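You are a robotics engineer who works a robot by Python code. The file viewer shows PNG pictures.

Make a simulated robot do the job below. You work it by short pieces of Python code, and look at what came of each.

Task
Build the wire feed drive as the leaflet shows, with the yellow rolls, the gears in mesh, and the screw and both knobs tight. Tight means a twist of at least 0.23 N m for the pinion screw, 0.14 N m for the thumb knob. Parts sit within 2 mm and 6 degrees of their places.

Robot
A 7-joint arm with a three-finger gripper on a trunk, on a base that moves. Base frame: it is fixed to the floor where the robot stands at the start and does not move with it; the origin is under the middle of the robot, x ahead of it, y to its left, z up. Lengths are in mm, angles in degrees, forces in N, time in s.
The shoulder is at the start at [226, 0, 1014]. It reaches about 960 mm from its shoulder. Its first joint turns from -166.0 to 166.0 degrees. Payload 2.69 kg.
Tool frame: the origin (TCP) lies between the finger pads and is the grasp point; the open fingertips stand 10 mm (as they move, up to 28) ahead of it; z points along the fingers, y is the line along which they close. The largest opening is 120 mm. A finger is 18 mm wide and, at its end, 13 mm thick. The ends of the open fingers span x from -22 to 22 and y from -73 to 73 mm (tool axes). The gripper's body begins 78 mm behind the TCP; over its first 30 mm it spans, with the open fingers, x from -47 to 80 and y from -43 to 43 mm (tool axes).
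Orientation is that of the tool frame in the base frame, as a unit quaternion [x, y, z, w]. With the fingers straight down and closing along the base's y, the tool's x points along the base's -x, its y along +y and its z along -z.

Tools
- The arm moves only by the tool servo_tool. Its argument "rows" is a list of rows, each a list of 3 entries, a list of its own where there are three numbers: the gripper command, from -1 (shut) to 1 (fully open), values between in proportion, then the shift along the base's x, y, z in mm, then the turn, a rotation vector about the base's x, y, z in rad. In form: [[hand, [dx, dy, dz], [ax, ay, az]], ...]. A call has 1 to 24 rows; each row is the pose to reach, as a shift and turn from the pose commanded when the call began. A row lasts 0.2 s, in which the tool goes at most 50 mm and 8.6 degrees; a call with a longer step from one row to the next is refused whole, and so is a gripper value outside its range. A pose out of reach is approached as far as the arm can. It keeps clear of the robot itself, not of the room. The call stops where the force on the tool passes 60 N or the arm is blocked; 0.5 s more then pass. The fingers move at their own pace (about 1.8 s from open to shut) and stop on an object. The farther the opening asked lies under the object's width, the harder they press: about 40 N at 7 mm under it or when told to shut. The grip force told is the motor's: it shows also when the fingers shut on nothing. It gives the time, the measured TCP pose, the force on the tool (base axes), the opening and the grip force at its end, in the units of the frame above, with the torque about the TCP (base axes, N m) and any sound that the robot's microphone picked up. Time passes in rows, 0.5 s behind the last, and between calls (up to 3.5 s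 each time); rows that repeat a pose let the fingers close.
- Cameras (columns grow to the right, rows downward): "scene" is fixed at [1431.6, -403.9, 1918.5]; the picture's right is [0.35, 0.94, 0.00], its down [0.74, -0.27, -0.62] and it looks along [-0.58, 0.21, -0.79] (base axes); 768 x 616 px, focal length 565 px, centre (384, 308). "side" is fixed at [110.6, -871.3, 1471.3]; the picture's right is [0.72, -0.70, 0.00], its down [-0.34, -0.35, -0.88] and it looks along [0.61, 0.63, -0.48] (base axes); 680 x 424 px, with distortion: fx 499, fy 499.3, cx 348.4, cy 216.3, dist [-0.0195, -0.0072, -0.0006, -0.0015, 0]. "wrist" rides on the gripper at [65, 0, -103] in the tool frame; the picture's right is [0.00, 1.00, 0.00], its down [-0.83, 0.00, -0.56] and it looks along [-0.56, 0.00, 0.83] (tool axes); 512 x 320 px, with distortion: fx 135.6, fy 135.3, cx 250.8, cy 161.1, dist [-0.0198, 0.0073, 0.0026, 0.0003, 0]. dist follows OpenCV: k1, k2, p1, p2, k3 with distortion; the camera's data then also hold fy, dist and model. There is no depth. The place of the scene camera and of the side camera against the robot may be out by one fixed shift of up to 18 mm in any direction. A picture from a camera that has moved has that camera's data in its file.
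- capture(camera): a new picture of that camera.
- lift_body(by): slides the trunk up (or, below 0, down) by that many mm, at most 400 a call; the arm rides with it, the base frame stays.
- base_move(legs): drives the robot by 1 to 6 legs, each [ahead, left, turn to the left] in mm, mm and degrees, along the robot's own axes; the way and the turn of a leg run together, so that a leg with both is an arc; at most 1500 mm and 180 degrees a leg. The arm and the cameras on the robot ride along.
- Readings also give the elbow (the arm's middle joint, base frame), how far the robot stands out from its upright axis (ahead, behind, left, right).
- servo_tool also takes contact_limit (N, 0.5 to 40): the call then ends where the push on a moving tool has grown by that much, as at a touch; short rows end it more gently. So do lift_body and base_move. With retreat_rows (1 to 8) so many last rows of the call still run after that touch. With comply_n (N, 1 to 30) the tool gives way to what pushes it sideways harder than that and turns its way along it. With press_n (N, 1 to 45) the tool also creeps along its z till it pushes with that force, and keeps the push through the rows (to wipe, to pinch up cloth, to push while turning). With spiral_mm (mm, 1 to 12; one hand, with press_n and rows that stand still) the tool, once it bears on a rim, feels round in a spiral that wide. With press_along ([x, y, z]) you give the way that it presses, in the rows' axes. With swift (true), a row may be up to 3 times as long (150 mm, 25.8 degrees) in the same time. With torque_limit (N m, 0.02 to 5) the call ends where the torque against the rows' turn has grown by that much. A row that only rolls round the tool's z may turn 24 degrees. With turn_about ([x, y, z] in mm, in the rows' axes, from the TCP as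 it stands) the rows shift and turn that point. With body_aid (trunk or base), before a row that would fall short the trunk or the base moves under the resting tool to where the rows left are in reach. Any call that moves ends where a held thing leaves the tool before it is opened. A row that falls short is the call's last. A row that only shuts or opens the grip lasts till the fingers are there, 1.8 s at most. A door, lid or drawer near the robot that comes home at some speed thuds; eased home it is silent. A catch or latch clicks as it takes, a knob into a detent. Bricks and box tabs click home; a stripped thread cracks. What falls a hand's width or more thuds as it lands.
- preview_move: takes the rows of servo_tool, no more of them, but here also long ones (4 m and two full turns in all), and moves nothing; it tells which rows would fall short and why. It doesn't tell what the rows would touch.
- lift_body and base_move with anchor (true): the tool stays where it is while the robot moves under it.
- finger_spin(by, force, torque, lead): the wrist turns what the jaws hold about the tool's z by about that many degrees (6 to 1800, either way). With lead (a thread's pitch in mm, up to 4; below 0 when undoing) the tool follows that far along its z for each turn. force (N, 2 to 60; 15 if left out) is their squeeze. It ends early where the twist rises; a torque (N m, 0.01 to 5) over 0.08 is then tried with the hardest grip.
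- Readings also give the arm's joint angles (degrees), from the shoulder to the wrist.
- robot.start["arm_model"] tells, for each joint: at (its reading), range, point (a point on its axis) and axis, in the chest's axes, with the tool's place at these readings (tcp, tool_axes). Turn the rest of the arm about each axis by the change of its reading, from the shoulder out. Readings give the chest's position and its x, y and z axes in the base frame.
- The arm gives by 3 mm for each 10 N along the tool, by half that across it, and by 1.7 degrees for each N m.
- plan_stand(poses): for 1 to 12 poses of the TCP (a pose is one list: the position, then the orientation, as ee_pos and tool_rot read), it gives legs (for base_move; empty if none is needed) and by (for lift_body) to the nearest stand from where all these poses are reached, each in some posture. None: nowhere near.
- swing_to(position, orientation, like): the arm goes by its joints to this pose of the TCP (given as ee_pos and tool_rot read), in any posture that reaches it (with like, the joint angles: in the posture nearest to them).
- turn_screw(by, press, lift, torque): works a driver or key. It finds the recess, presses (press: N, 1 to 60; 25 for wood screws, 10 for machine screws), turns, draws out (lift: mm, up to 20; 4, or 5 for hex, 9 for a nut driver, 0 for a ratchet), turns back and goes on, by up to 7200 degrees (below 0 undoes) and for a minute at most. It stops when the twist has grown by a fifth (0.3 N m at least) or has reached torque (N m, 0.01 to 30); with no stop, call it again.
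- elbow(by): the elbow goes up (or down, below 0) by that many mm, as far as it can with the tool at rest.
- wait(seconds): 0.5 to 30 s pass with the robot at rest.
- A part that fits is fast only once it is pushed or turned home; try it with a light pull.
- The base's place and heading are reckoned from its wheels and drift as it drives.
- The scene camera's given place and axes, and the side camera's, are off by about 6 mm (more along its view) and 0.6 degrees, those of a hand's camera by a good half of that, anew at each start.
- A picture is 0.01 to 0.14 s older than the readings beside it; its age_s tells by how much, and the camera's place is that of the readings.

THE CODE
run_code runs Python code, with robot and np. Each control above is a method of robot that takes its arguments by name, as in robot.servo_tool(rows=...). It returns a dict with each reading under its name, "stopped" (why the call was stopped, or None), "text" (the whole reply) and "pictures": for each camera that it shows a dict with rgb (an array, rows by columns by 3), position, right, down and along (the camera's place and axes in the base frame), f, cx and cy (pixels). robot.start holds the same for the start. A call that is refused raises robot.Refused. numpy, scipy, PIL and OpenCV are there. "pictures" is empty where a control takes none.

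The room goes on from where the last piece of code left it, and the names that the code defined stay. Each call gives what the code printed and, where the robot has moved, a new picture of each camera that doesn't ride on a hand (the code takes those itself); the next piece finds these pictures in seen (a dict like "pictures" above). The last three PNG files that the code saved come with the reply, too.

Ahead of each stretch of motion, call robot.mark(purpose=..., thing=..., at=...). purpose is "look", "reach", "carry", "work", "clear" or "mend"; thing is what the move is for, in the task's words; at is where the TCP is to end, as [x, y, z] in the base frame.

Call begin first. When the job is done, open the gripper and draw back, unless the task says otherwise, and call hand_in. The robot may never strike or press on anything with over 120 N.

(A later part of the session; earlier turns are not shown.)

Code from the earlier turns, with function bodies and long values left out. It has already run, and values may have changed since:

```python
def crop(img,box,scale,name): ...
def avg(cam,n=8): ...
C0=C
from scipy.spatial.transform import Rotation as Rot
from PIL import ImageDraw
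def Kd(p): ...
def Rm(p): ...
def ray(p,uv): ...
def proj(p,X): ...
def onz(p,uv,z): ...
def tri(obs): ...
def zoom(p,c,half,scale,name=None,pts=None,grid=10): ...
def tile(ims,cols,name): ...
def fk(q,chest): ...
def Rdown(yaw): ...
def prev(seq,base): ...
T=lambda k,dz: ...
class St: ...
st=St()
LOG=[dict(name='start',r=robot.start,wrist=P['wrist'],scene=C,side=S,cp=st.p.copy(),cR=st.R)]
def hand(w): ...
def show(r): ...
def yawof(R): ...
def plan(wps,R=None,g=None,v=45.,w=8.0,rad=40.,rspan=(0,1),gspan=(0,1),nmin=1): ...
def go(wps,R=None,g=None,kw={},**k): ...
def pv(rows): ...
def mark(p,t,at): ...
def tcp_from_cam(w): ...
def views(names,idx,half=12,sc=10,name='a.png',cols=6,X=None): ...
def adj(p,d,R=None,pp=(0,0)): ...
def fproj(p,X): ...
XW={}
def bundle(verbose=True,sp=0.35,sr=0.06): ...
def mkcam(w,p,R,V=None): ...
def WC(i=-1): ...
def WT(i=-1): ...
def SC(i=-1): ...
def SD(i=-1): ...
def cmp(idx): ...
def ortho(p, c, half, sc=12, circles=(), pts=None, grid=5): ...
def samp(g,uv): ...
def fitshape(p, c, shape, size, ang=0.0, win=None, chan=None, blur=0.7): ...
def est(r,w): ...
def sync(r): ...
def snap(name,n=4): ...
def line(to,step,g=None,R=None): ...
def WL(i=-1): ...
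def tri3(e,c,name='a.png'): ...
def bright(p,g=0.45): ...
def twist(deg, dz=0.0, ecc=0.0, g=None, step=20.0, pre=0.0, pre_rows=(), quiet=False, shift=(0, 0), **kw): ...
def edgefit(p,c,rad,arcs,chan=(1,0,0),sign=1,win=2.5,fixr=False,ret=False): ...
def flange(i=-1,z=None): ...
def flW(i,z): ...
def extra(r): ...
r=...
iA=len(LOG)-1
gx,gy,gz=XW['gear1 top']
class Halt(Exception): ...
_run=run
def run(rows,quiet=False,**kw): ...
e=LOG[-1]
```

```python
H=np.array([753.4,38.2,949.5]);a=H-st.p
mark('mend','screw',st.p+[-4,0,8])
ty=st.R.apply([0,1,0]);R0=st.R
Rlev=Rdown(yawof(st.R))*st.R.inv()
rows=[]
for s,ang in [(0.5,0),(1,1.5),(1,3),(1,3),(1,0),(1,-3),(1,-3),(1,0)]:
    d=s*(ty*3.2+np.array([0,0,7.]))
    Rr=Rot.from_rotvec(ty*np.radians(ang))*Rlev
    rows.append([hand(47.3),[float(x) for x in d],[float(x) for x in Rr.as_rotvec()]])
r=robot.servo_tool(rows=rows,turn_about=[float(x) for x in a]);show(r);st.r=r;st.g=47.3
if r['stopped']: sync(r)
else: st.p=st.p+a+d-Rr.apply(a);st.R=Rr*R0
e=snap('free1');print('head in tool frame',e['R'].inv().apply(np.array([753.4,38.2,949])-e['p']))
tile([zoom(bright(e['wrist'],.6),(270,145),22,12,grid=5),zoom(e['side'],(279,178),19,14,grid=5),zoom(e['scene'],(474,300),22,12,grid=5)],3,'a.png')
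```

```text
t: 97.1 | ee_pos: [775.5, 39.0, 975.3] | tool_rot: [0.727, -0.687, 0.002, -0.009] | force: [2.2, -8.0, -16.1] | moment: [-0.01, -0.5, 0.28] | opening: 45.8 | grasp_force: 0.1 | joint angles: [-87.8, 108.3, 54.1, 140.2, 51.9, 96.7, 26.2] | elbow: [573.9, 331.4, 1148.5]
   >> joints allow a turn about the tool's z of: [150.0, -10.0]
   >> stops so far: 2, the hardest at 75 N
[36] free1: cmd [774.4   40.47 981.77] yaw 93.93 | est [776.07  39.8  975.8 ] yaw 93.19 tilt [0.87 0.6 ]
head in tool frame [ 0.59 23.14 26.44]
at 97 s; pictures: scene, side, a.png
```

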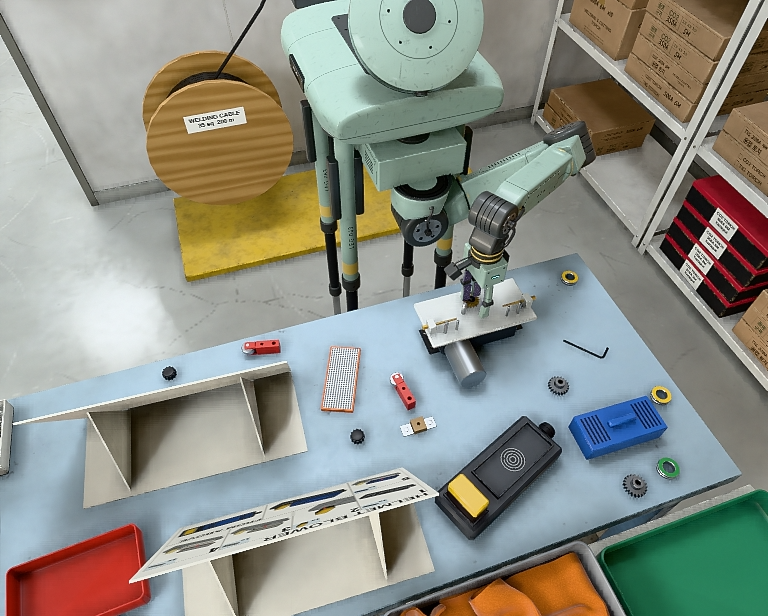

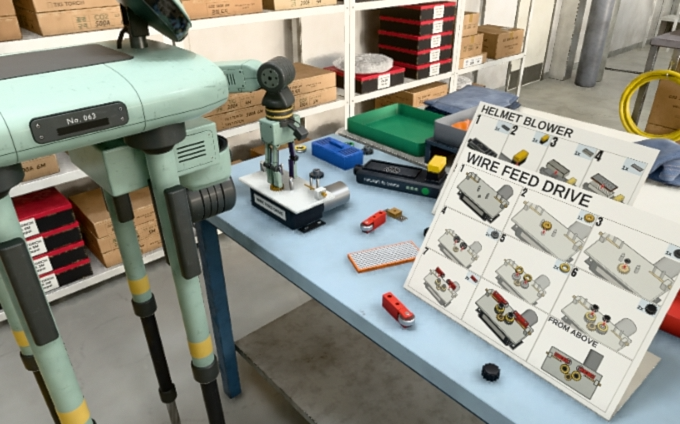

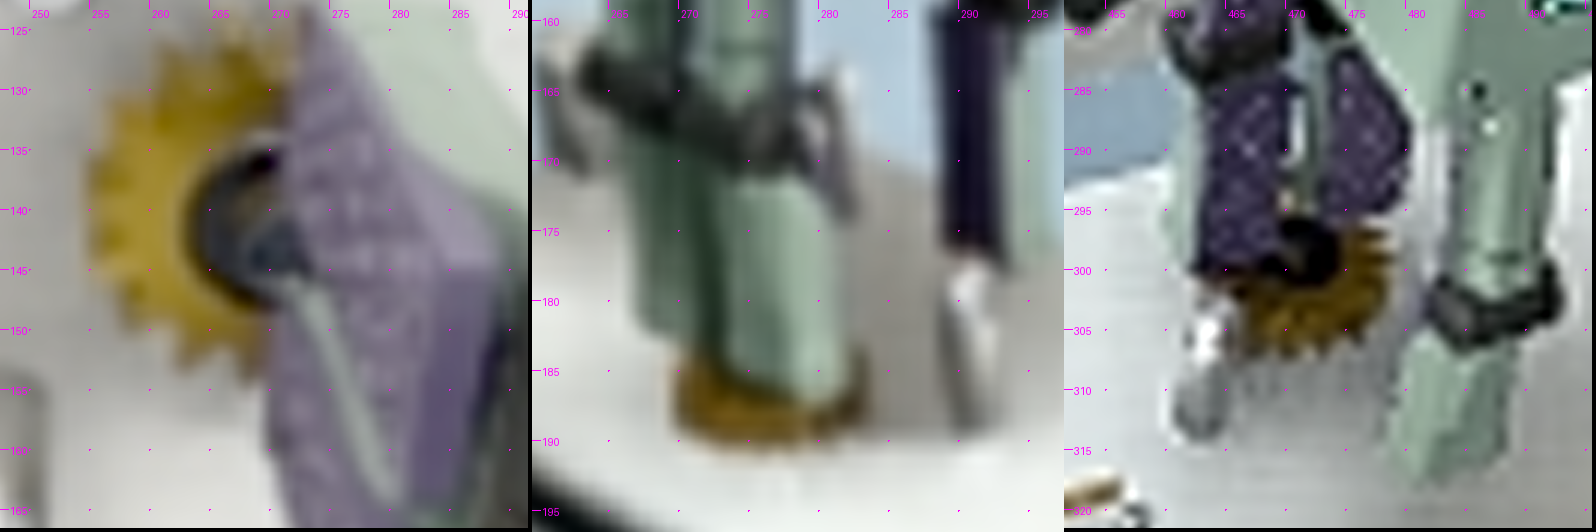

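```python
def rock(d,amp,cycles):
    e=LOG[-1];a=st.R.apply(e['R'].inv().apply(H-e['p']));ty=st.R.apply([0,1,0]);d=np.array(d,float)
    seq=[amp*.6,amp,amp,0,-amp,-amp]+[0,amp,amp,0,-amp,-amp]*(cycles-1)+[0]
    rows=[[hand(st.g),[float(x) for x in d*min(1,(i+1)/2)],[float(x) for x in ty*np.radians(g)]] for i,g in enumerate(seq)]
    r=robot.servo_tool(rows=rows,turn_about=[float(x) for x in a]);show(r);st.r=r
    if r['stopped']: sync(r)
    else: st.p=st.p+d
    e=snap('free');print('head in tool frame',e['R'].inv().apply(np.array([753.4,38.2,949])-e['p']))
    tile([zoom(bright(e['wrist'],.6),(270,145),22,12,grid=5),zoom(e['side'],(279,178),19,14,grid=5),zoom(e['scene'],(474,300),22,12,grid=5)],3,'a.png')
rock([-3,-0.7,4.5],4.5,2)
```

```text
t: 100.1 | ee_pos: [774.5, 39.1, 978.5] | tool_rot: [0.725, -0.689, 0.009, -0.014] | force: [4.0, -1.8, -20.4] | moment: [-0.02, -0.55, 0.1] | opening: 45.8 | grasp_force: 0.0 | joint angles: [-88.3, 108.1, 52.9, 140.6, 51.6, 96.6, 26.4] | elbow: [571.2, 335.3, 1143.8]
   >> joints allow a turn about the tool's z of: [150.0, -10.0]
   >> stops so far: 2, the hardest at 75 N
[37] free: cmd [771.4   39.77 986.27] yaw 93.93 | est [775.13  39.96 978.54] yaw 92.90 tilt [1.82 0.43]
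head in tool frame [ 0.83 22.73 28.82]
at 100 s; pictures: scene, side, a.png
```

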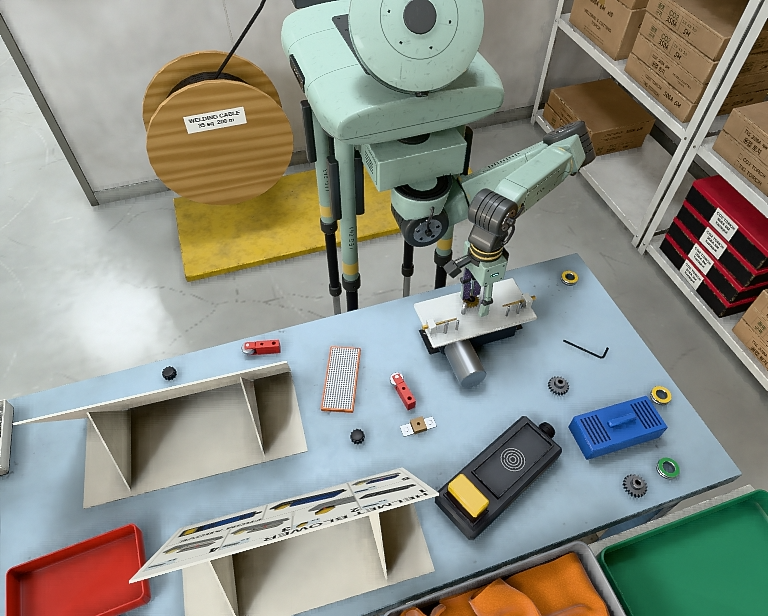

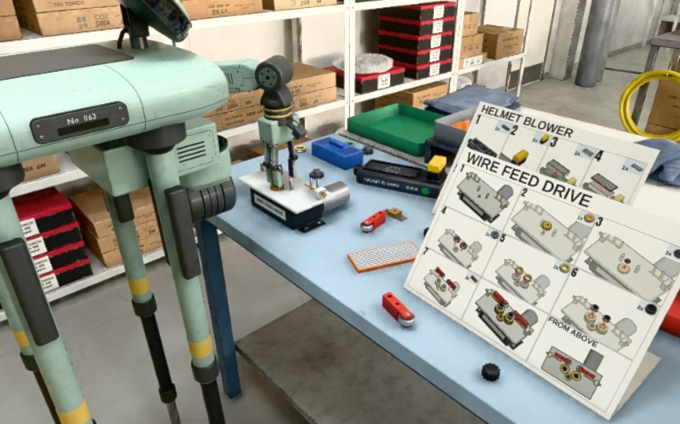

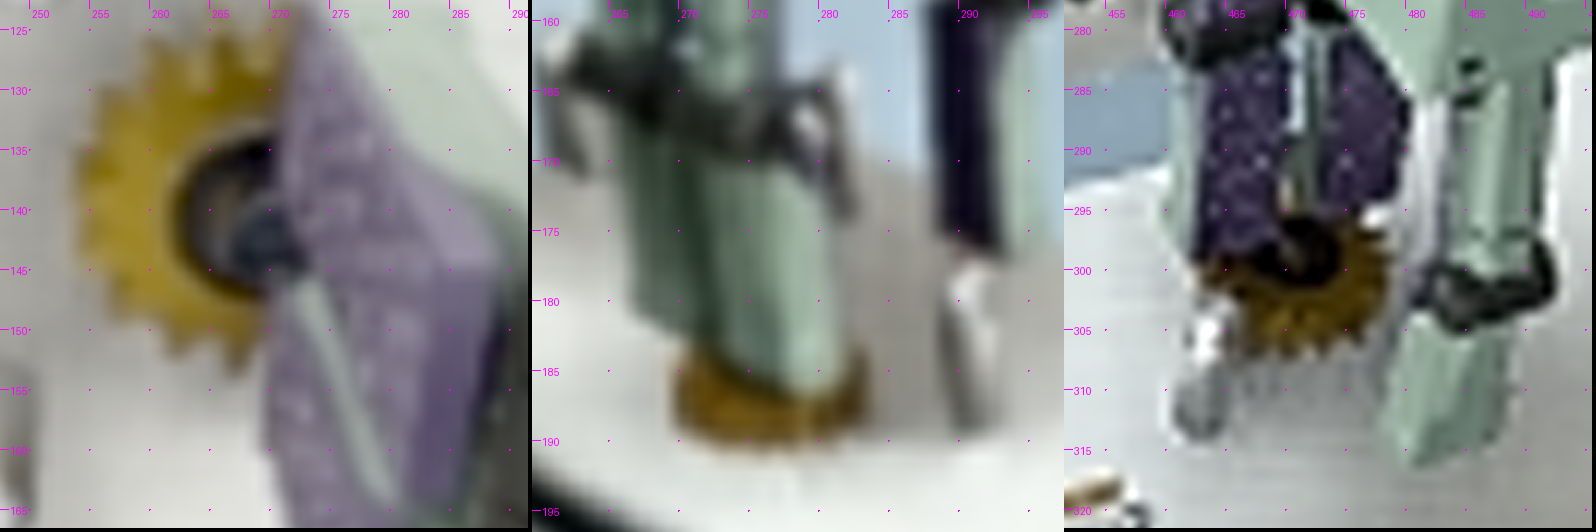

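```python
rock([-1.5,0,2.5],4.5,1)
```

```text
t: 101.9 | ee_pos: [770.9, 40.7, 988.1] | tool_rot: [0.723, -0.691, 0.001, -0.008] | force: [-0.3, 0.1, -0.5] | moment: [0.02, -0.01, -0.03] | opening: 46.3 | grasp_force: 0.1 | joint angles: [-87.4, 107.5, 52.0, 139.4, 50.4, 99.1, 26.3] | elbow: [575.9, 334.8, 1145.3]
   >> joints allow a turn about the tool's z of: [150.0, -10.0]
   >> stops so far: 2, the hardest at 75 N
[38] free: cmd [769.9   39.77 988.77] yaw 93.93 | est [770.79  42.18 988.22] yaw 92.54 tilt [0.68 0.54]
head in tool frame [ 3.55 18.03 38.97]
at 102 s; pictures: scene, side, a.png
```

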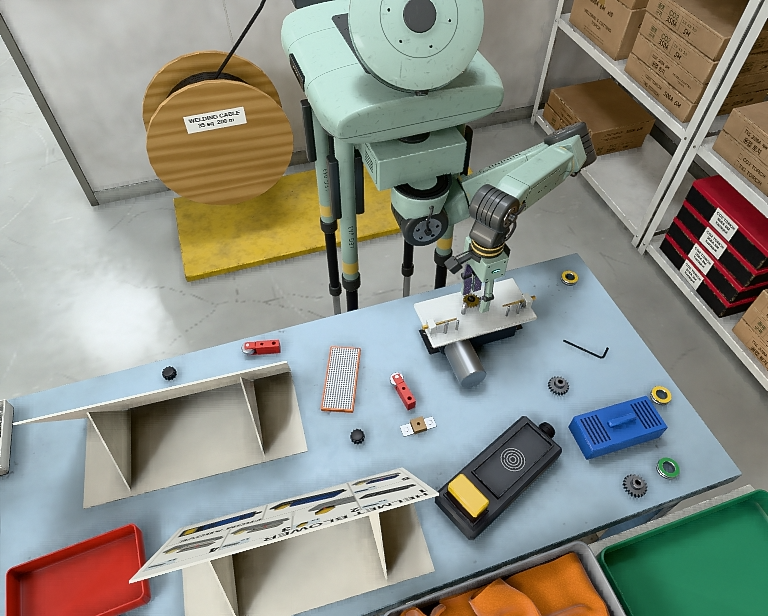

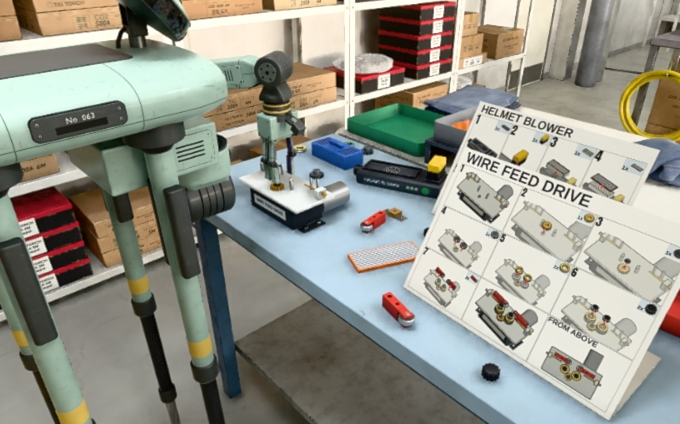

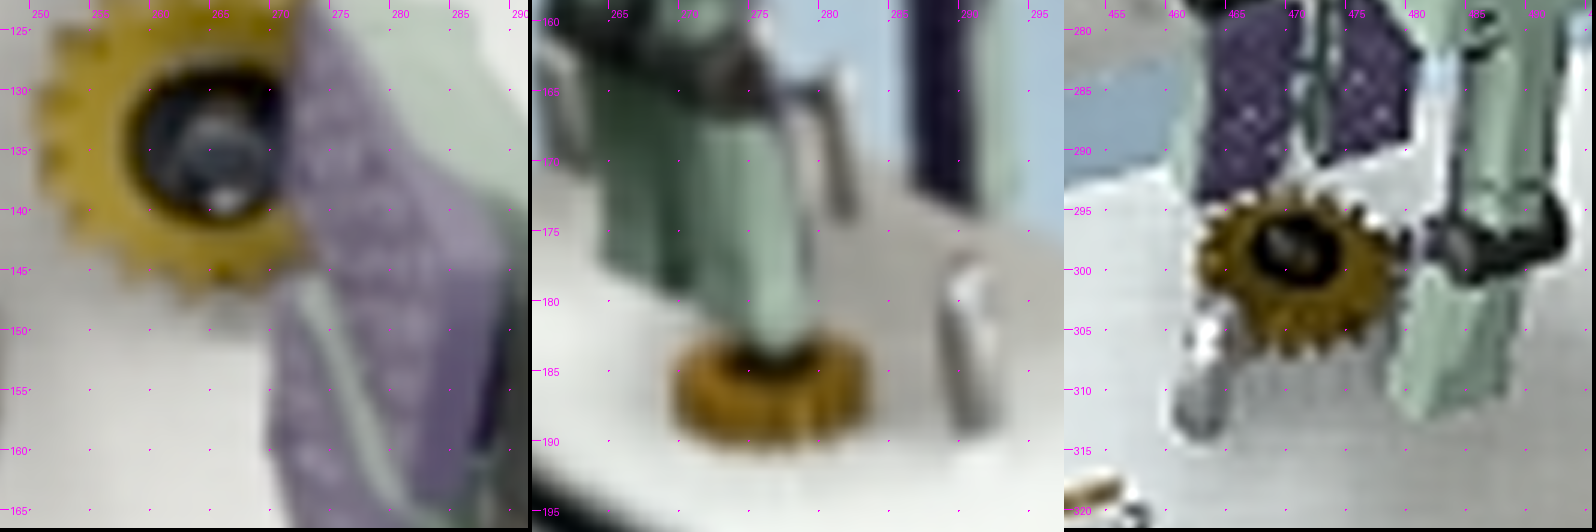

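```python
sync(st.r)
SCW=np.array([753.4,38.5,0])
Rg=Rdown(100);pg=SCW-Rg.apply([6.5,0,0]);pg[2]=974.8
mark('mend','screw',pg)
go([pg+[0,0,11],pg],R=100,g=22,v=8,rad=6,kw=dict(contact_limit=5))
e=snap('recheck',8)
f=edgefit(WL(),[0,-6.5,946.4-e['p'][2]],8.7,[(30,150),(-150,-30)]);print(f)
tile([zoom(bright(e['wrist'],.6),(249,140),22,12,grid=5),ortho(bright(WL()),[0,-6.5,952.2-e['p'][2]],16,16,circles=[2.5,5])],2,'a.png')
```

```text
t: 103.5 | ee_pos: [753.3, 43.4, 974.0] | tool_rot: [0.765, -0.645, -0.004, 0.0] | force: [0.9, 0.0, -0.5] | moment: [0.02, 0.03, -0.05] | opening: 21.7 | grasp_force: 0.1 | joint angles: [-90.9, 107.3, 52.2, 142.6, 49.3, 97.3, 20.0] | elbow: [554.1, 338.6, 1142.1]
   >> joints allow a turn about the tool's z of: [160.0, -20.0]
   >> stops so far: 2, the hardest at 75 N
[39] recheck: cmd [752.27  44.9  974.8 ] yaw 100.00 | est [753.4   44.89 974.38] yaw 99.74 tilt [-0.38  0.26]
[-0.98 -5.82  8.67  0.09]
at 104 s; pictures: scene, side, a.png
```

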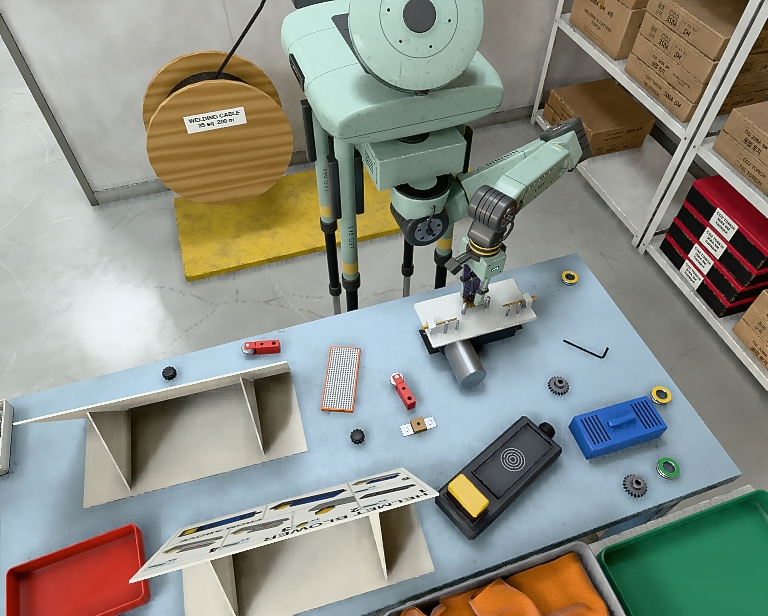

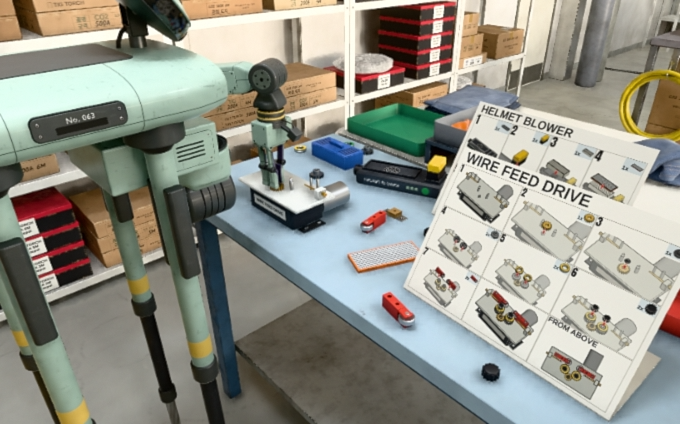

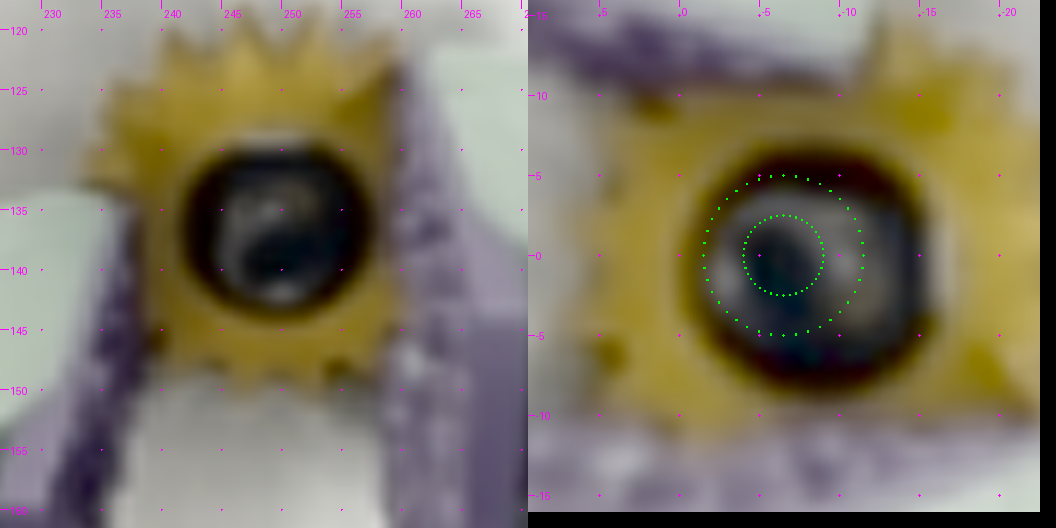

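```python
p=st.p+st.R.apply([-0.5,0.8,0])
mark('work','screw',p)
r=run([(22,p,st.R),(0,p,st.R),(0,p,st.R)])
if r['opening']>7:
  for k in range(5):
    a=st.R.apply([6.5,0,0]);Rz=Rot.from_euler('z',-2.5,degrees=True);p=st.p+a-Rz.apply(a);R=Rz*st.R
    r=run([(0,p,R)]*3,quiet=True)
    a=st.R.apply([6.5,0,0])/1000;F=r['force'];Mz=r['moment'][2]-(a[0]*F[1]-a[1]*F[0])
    print(k,round(Mz,3),r['moment'],F,r['opening'],r['grasp_force'],round(yawof(Rot.from_quat(r['tool_rot'])),1),extra(r))
    if Mz>0.3 or r['opening']<7: break
e=snap('recheck2')
zoom(bright(e['wrist'],.6),(249,140),22,12,'a.png',grid=5)
```

```text
t: 104.8 | ee_pos: [752.1, 44.0, 973.6] | tool_rot: [0.765, -0.645, -0.005, -0.001] | force: [-0.2, 0.3, -0.8] | moment: [-0.06, 0.0, -0.01] | opening: 10.0 | grasp_force: 39.8 | joint angles: [-91.1, 107.2, 52.0, 142.8, 49.2, 97.3, 20.0] | elbow: [552.7, 334.0, 1143.1]
   >> mean force: [0.18, -0.05, 0.21]
   >> joints allow a turn about the tool's z of: [160.0, -20.0]
   >> stops so far: 2, the hardest at 75 N
0 0.0 [0.03, 0.02, 0.01] [1.1, 3.3, -3.1] 10.0 39.8 97.4 ['mean force: [0.75, -0.32, -0.33]', 'stops so far: 2, the hardest at 75 N']
1 0.025 [0.13, 0.01, 0.04] [2.1, 3.2, -3.9] 9.8 39.7 95.1 ['mean force: [1.87, 3.89, -3.45]', 'stops so far: 2, the hardest at 75 N']
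2 -0.012 [0.21, -0.05, -0.02] [-1.5, 5.2, -3.2] 9.8 40.2 92.4 ['mean force: [-1.09, 4.32, -3.23]', 'stops so far: 2, the hardest at 75 N']
3 0.035 [0.1, 0.04, 0.03] [-0.8, 4.5, -2.9] 9.8 40.0 89.8 ['mean force: [-0.8, 4.55, -3.3]', 'stops so far: 2, the hardest at 75 N']
4 -0.067 [0.17, 0.04, -0.06] [1.2, 3.9, -3.0] 9.8 39.4 87.4 ['mean force: [-0.49, 4.83, -2.41]', 'stops so far: 2, the hardest at 75 N']
[40] recheck2: cmd [752.81  45.35 974.8 ] yaw 87.50 | est [753.32  44.92 974.11] yaw 87.35 tilt [-0.22  0.56]
at 109 s; pictures: scene, side, a.png
```

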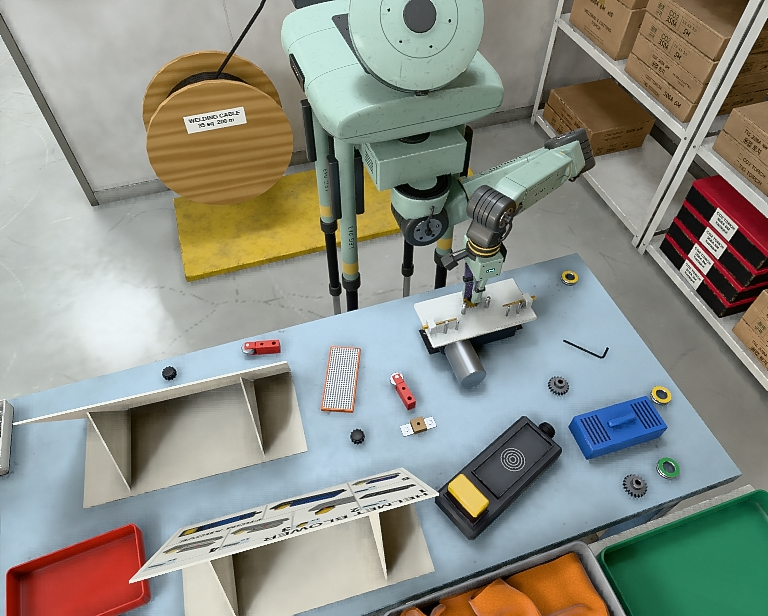

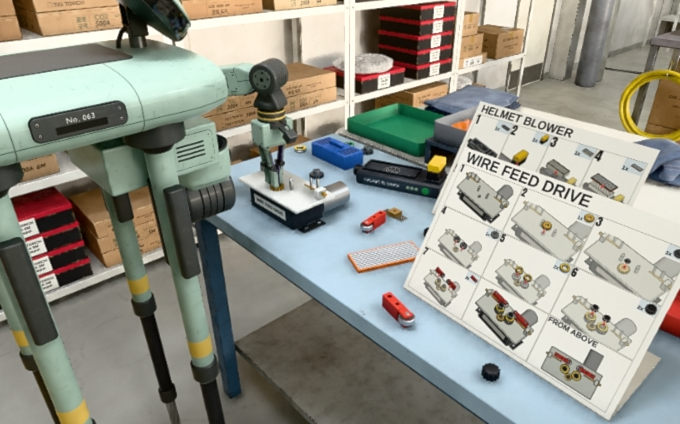

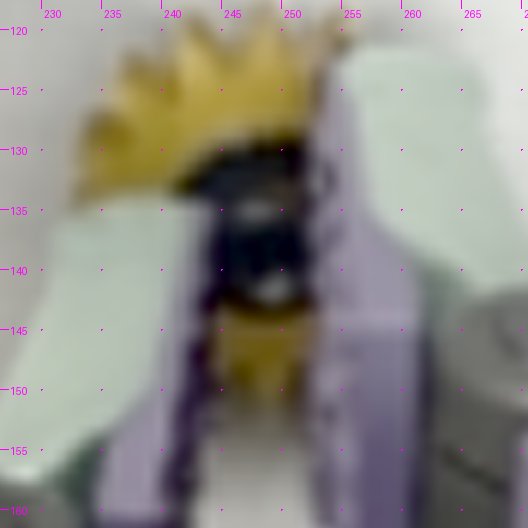

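```python
def twist(deg,dz=0.,ecc=(0,0),g=None,step=20.,pre=0.,pre_rows=(),quiet=False,shift=(0,0),hold=0,**kw):
    # turn about a vertical axis at ecc (tool x, y) from the TCP
    a=st.R.apply([ecc[0],ecc[1],0]);n=int(np.ceil(abs(deg)/step));g=st.g if g is None else g
    rows=[[hand(x),[0,0,0],[0,0,0]] for x in pre_rows]
    for i in list(range(1,n+1))+[n]*hold:
        rows.append([hand(g),[float(shift[0]*i/n),float(shift[1]*i/n),float(pre*min(1,i/min(2,n))+dz*i/n)],[0,0,float(np.radians(deg*i/n))]])
    if any(ecc): kw['turn_about']=[float(x) for x in a]
    r=robot.servo_tool(rows=rows,**kw);st.r=r;st.g=g
    if r['stopped']:
        y0=yawof(st.R);sync(r);print('   turned',round(((yawof(st.R)-y0)*np.sign(deg)+15)%360-15,1))
    else:
        Rz=Rot.from_euler('z',deg,degrees=True)
        st.p=st.p+a-Rz.apply(a)+[shift[0],shift[1],pre+dz];st.R=Rz*st.R
    if not quiet: show(r)
    if r['stopped'] and 'asked' not in r['stopped']: raise Halt(r['stopped'])
    return r
r=twist(-115,dz=-0.3,pre=-1.0,ecc=(6.5,0),step=5,torque_limit=0.14,shift=(0,0.3))
e=snap('recheck3')
tile([zoom(bright(LOG[i]['wrist'],.6),(249,140),22,12,grid=5) for i in (-2,-1)],2,'a.png')
```

```text
turned 15.2
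t: 110.3 | ee_pos: [754.8, 43.0, 974.8] | tool_rot: [-0.59, 0.808, 0.003, 0.003] | force: [-1.6, 0.7, -0.3] | moment: [0.05, -0.01, -0.1] | opening: 8.7 | grasp_force: 40.0 | joint angles: [-87.4, 103.7, 51.1, 142.5, 50.5, 101.0, 44.1] | elbow: [576.8, 344.2, 1119.5]
   >> joints allow a turn about the tool's z of: [140.0, -30.0]
   >> stops so far: 2, the hardest at 75 N
   >> stopped in row 5: the torque grew by the amount asked; the commanded pose is now the measured one
   STOPPED stopped in row 5: the torque grew by the amount asked; the commanded pose is now the measured one
[41] recheck3: cmd [754.93  43.39 974.99] yaw 72.34 | est [754.93  43.39 974.99] yaw 72.34 tilt [0.05 0.48]
at 110 s; pictures: scene, side, a.png
```

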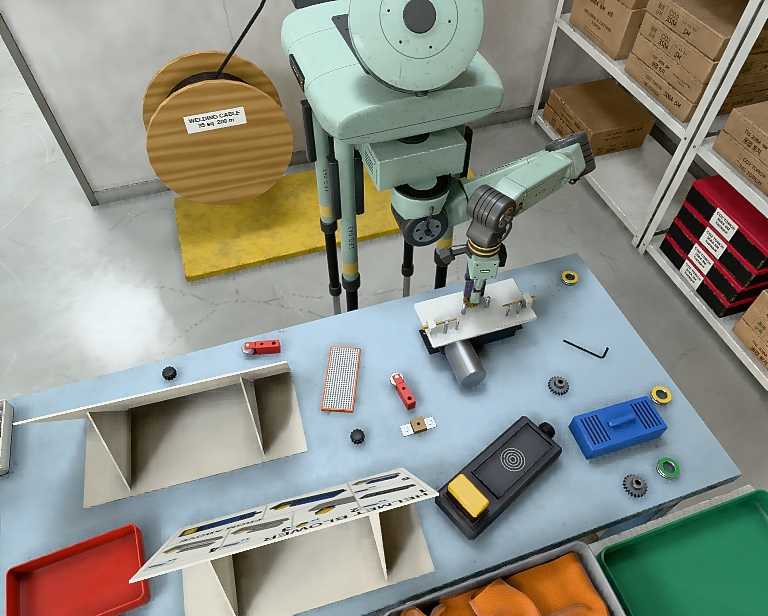

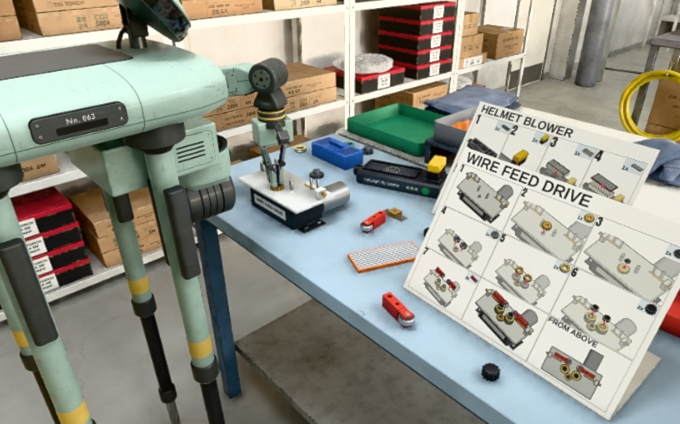

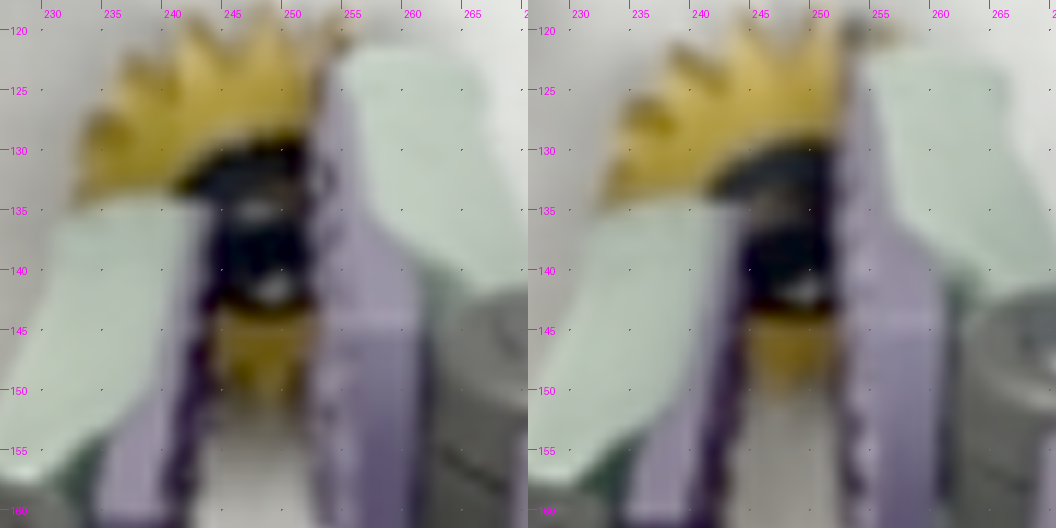

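```python
def tighten(ecc,step,target,nmax,minopen):
  for k in range(nmax):
    r=twist(-step,ecc=ecc,step=step,quiet=True)
    a=st.R.apply([ecc[0],ecc[1],0])/1000;F=r['force'];Mz=r['moment'][2]-(a[0]*F[1]-a[1]*F[0])
    print(k,round(Mz,3),r['moment'],F,r['opening'],r['grasp_force'],round(yawof(Rot.from_quat(r['tool_rot'])),1),[x for x in extra(r) if 'stops so far' not in x])
    if Mz>target or r['opening']<minopen: break
tighten((6.0,0),3.5,0.33,9,7)
e=snap('recheck4')
tile([zoom(bright(LOG[i]['wrist'],.6),(249,140),22,12,grid=5) for i in (-2,-1)]+[ortho(WC(i),XW['shaft top'],22,12,circles=[18]) for i in (10,39,-2,-1)],3,'a.png')
```

```text
0 0.133 [-0.06, -0.07, 0.14] [1.0, -0.5, 2.4] 9.5 39.5 69.2 []
1 0.207 [-0.1, 0.02, 0.2] [-2.9, -3.4, 2.9] 9.5 39.3 66.0 []
2 0.212 [-0.01, 0.1, 0.2] [-3.8, -2.7, 2.6] 9.5 39.7 62.3 []
3 0.211 [-0.03, 0.08, 0.21] [-2.4, -3.6, 2.4] 9.5 40.2 59.0 []
4 0.153 [-0.12, 0.05, 0.16] [-1.1, -3.6, 5.8] 9.4 39.6 55.4 []
5 0.143 [-0.16, 0.1, 0.14] [-3.6, -3.6, 2.1] 9.4 40.0 52.2 []
6 0.094 [-0.06, 0.06, 0.09] [-3.9, -3.2, 2.5] 9.4 39.9 48.3 []
7 0.14 [-0.1, 0.06, 0.14] [-3.9, -3.7, 2.3] 9.0 39.7 44.9 []
8 0.056 [-0.13, 0.15, 0.06] [-5.3, -5.4, 2.8] 9.0 39.9 41.3 []
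[42] recheck4: cmd [757.65  41.59 974.99] yaw 40.84 | est [755.94  40.62 974.94] yaw 41.31 tilt [-0.07  0.07]
at 116 s; pictures: scene, side, a.png
```

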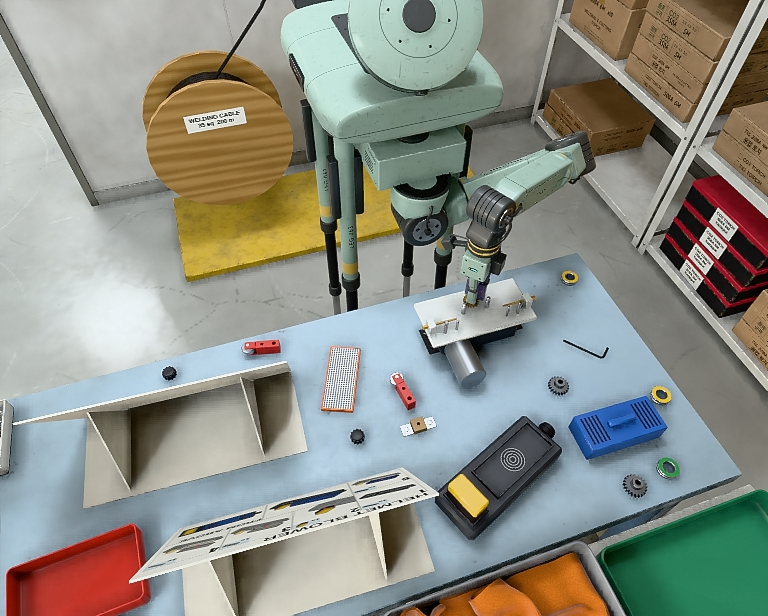

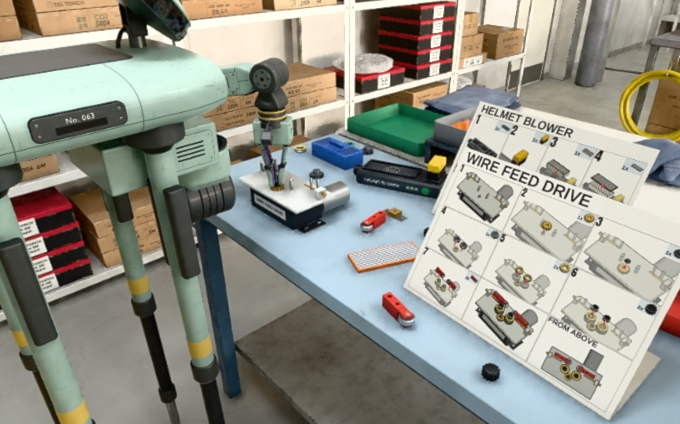

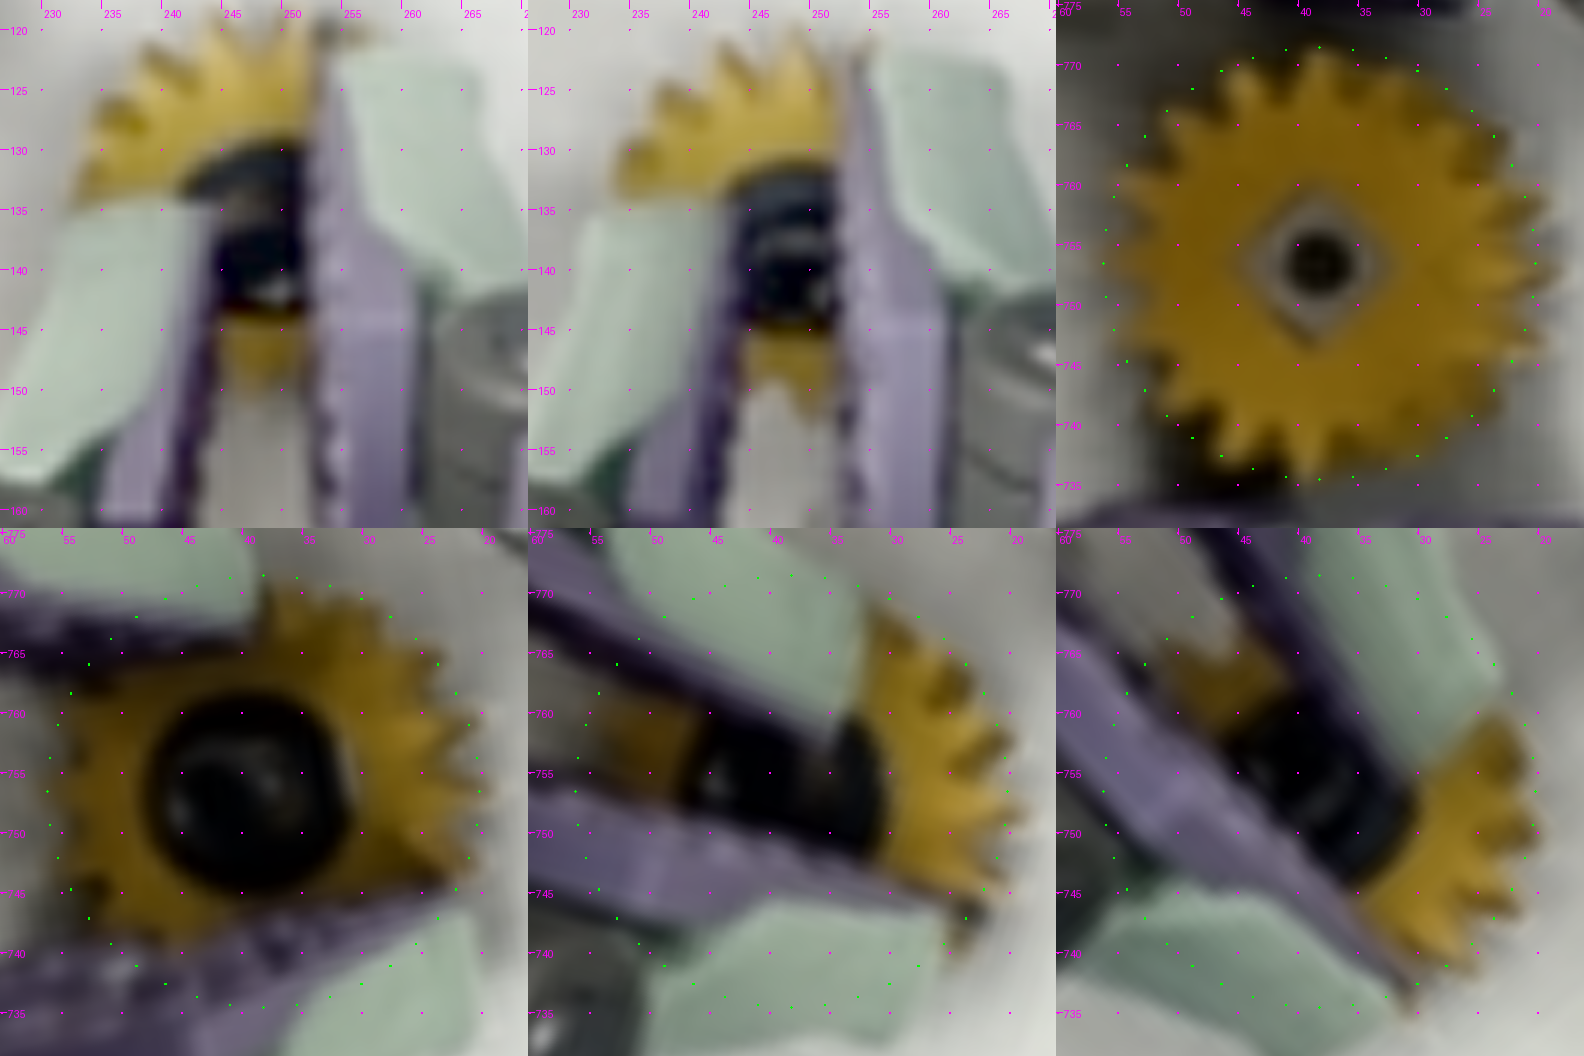

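```python
mark('clear','screw',st.p+[0,0,38])
r=run([(21,st.p+[-1.2,-0.7,0.6],st.R)]*2)
assert np.linalg.norm(r['force'])<4
r=run(line(st.p+[0,0,9],3),contact_limit=6)
assert not r['stopped']
go([(757,38,1012)],R=70,g=36,gspan=(0.7,1))
e=snap('after_screw',8);iA=len(LOG)-1
gx,gy,gz=XW['gear1 top']
mark('reach','gear',[gx,gy,901])
go([(gx-40,gy-10,1016),(gx,gy,950),(gx,gy,920)],R=90,g=36,v=40)
e=snap('gear1_near',8)
tile([zoom(LOG[iA]['wrist'],(245,140),45,8),zoom(bright(e['wrist'],.7),(249,138),30,12),ortho(WC(iA),XW['shaft top'],30,12,circles=[18]),ortho(bright(WC(),.7),[gx,gy,870],30,12,circles=[22])],2,'a.png')
```

```text
t: 116.6 | ee_pos: [757.0, 40.3, 972.8] | tool_rot: [-0.35, 0.937, 0.002, 0.005] | force: [0.0, -0.2, -0.6] | moment: [-0.02, -0.03, -0.06] | opening: 21.3 | grasp_force: 0.1 | joint angles: [-87.1, 103.9, 51.5, 142.7, 51.0, 100.4, 75.1] | elbow: [579.3, 340.2, 1122.1]
   >> joints allow a turn about the tool's z of: [100.0, -30.0]
   >> stops so far: 2, the hardest at 75 N
t: 117.6 | ee_pos: [756.4, 41.7, 982.4] | tool_rot: [-0.35, 0.937, 0.003, 0.005] | force: [-1.0, 0.3, -0.1] | moment: [0.02, 0.02, 0.04] | opening: 21.3 | grasp_force: 0.1 | joint angles: [-86.9, 104.4, 50.1, 141.6, 49.8, 101.3, 75.2] | elbow: [577.6, 341.4, 1128.3]
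   >> joints allow a turn about the tool's z of: [100.0, -30.0]
   >> stops so far: 2, the hardest at 75 N
t: 119.0 | ee_pos: [758.2, 37.4, 1010.0] | tool_rot: [-0.574, 0.819, 0.001, 0.0] | force: [-0.3, 0.6, 0.9] | moment: [-0.02, -0.04, -0.03] | opening: 35.9 | grasp_force: 0.1 | joint angles: [-90.2, 110.7, 47.8, 138.0, 44.7, 99.2, 50.4] | elbow: [556.6, 327.4, 1161.0]
   >> joints allow a turn about the tool's z of: [130.0, 0.0]
   >> stops so far: 2, the hardest at 75 N
[43] after_screw: cmd [ 757.   38. 1012.] yaw 70.00 | est [ 757.29   38.69 1010.44] yaw 70.10 tilt [-0.05  0.09]
t: 121.6 | ee_pos: [973.9, 149.3, 920.7] | tool_rot: [0.708, -0.706, -0.002, 0.001] | force: [-0.2, -0.8, -0.1] | moment: [-0.02, 0.02, 0.01] | opening: 35.9 | grasp_force: 0.2 | joint angles: [-74.1, 106.5, 81.0, 106.2, 71.6, 94.0, 55.9] | elbow: [658.6, 323.6, 1119.1]
   >> joints allow a turn about the tool's z of: [120.0, -80.0]
   >> stops so far: 2, the hardest at 75 N
[44] gear1_near: cmd [976.02 148.83 920.  ] yaw 90.00 | est [974.78 150.2  920.8 ] yaw 90.16 tilt [-0.24  0.1 ]
at 122 s; pictures: scene, side, a.png
```

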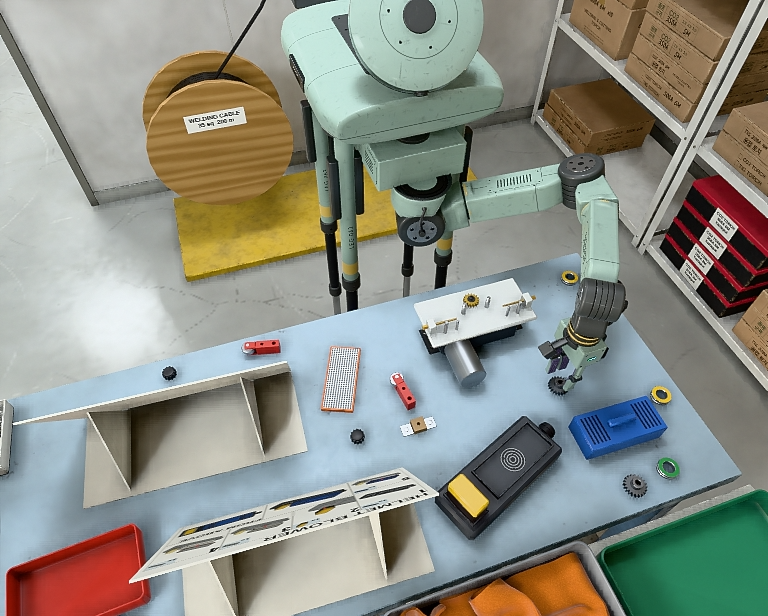

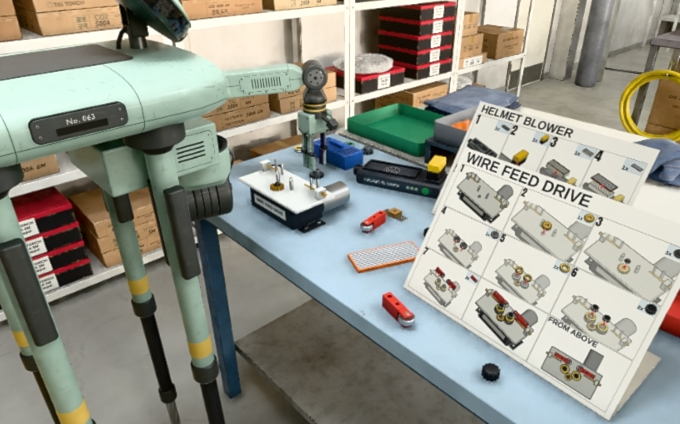

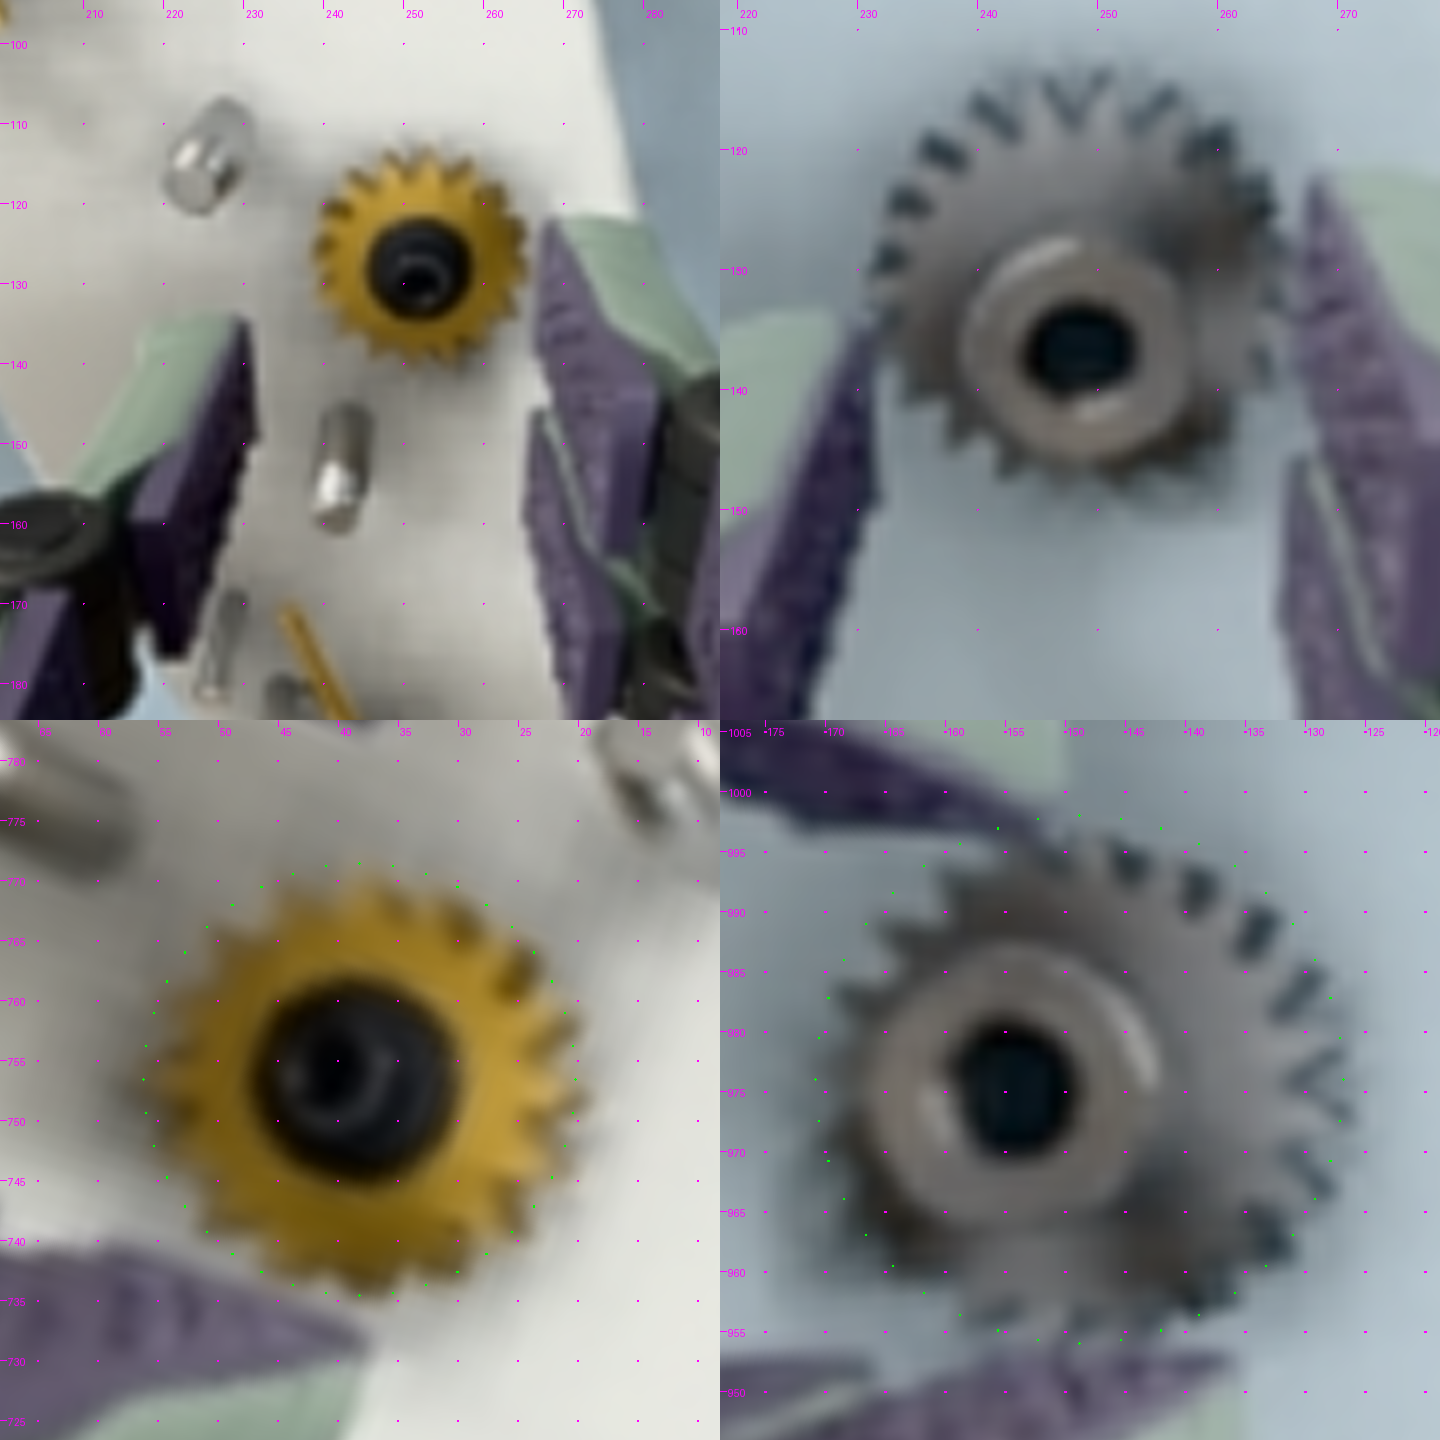

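```python
G={'aR':np.array([775.0,9.6,966.5]),'aL':np.array([776.6,65.6,966.5])}
ims=[]
for k in G:
  for i in ([3,8,10,18,34,35,38,43] if k=='aR' else [2,3,10,19,21,25,35,43]):
    uv=fproj(WC(i),G[k]);t=np.linspace(0,2*np.pi,16,endpoint=False)
    pts=np.r_[fproj(WC(i),G[k]+3*np.c_[np.cos(t),np.sin(t),0*t]),fproj(WC(i),G[k]+np.c_[5*np.cos(t),5*np.sin(t),0*t-31.2])]
    im=zoom(LOG[i]['wrist'],uv-[0,4],15,12,grid=5,pts=pts);ImageDraw.Draw(im).text((40,im.height-14),f'{i} {k}',fill=(255,0,0));ims.append(im)
tile(ims,4,'a.png')
```

```text
at 122 s; pictures: a.png
```

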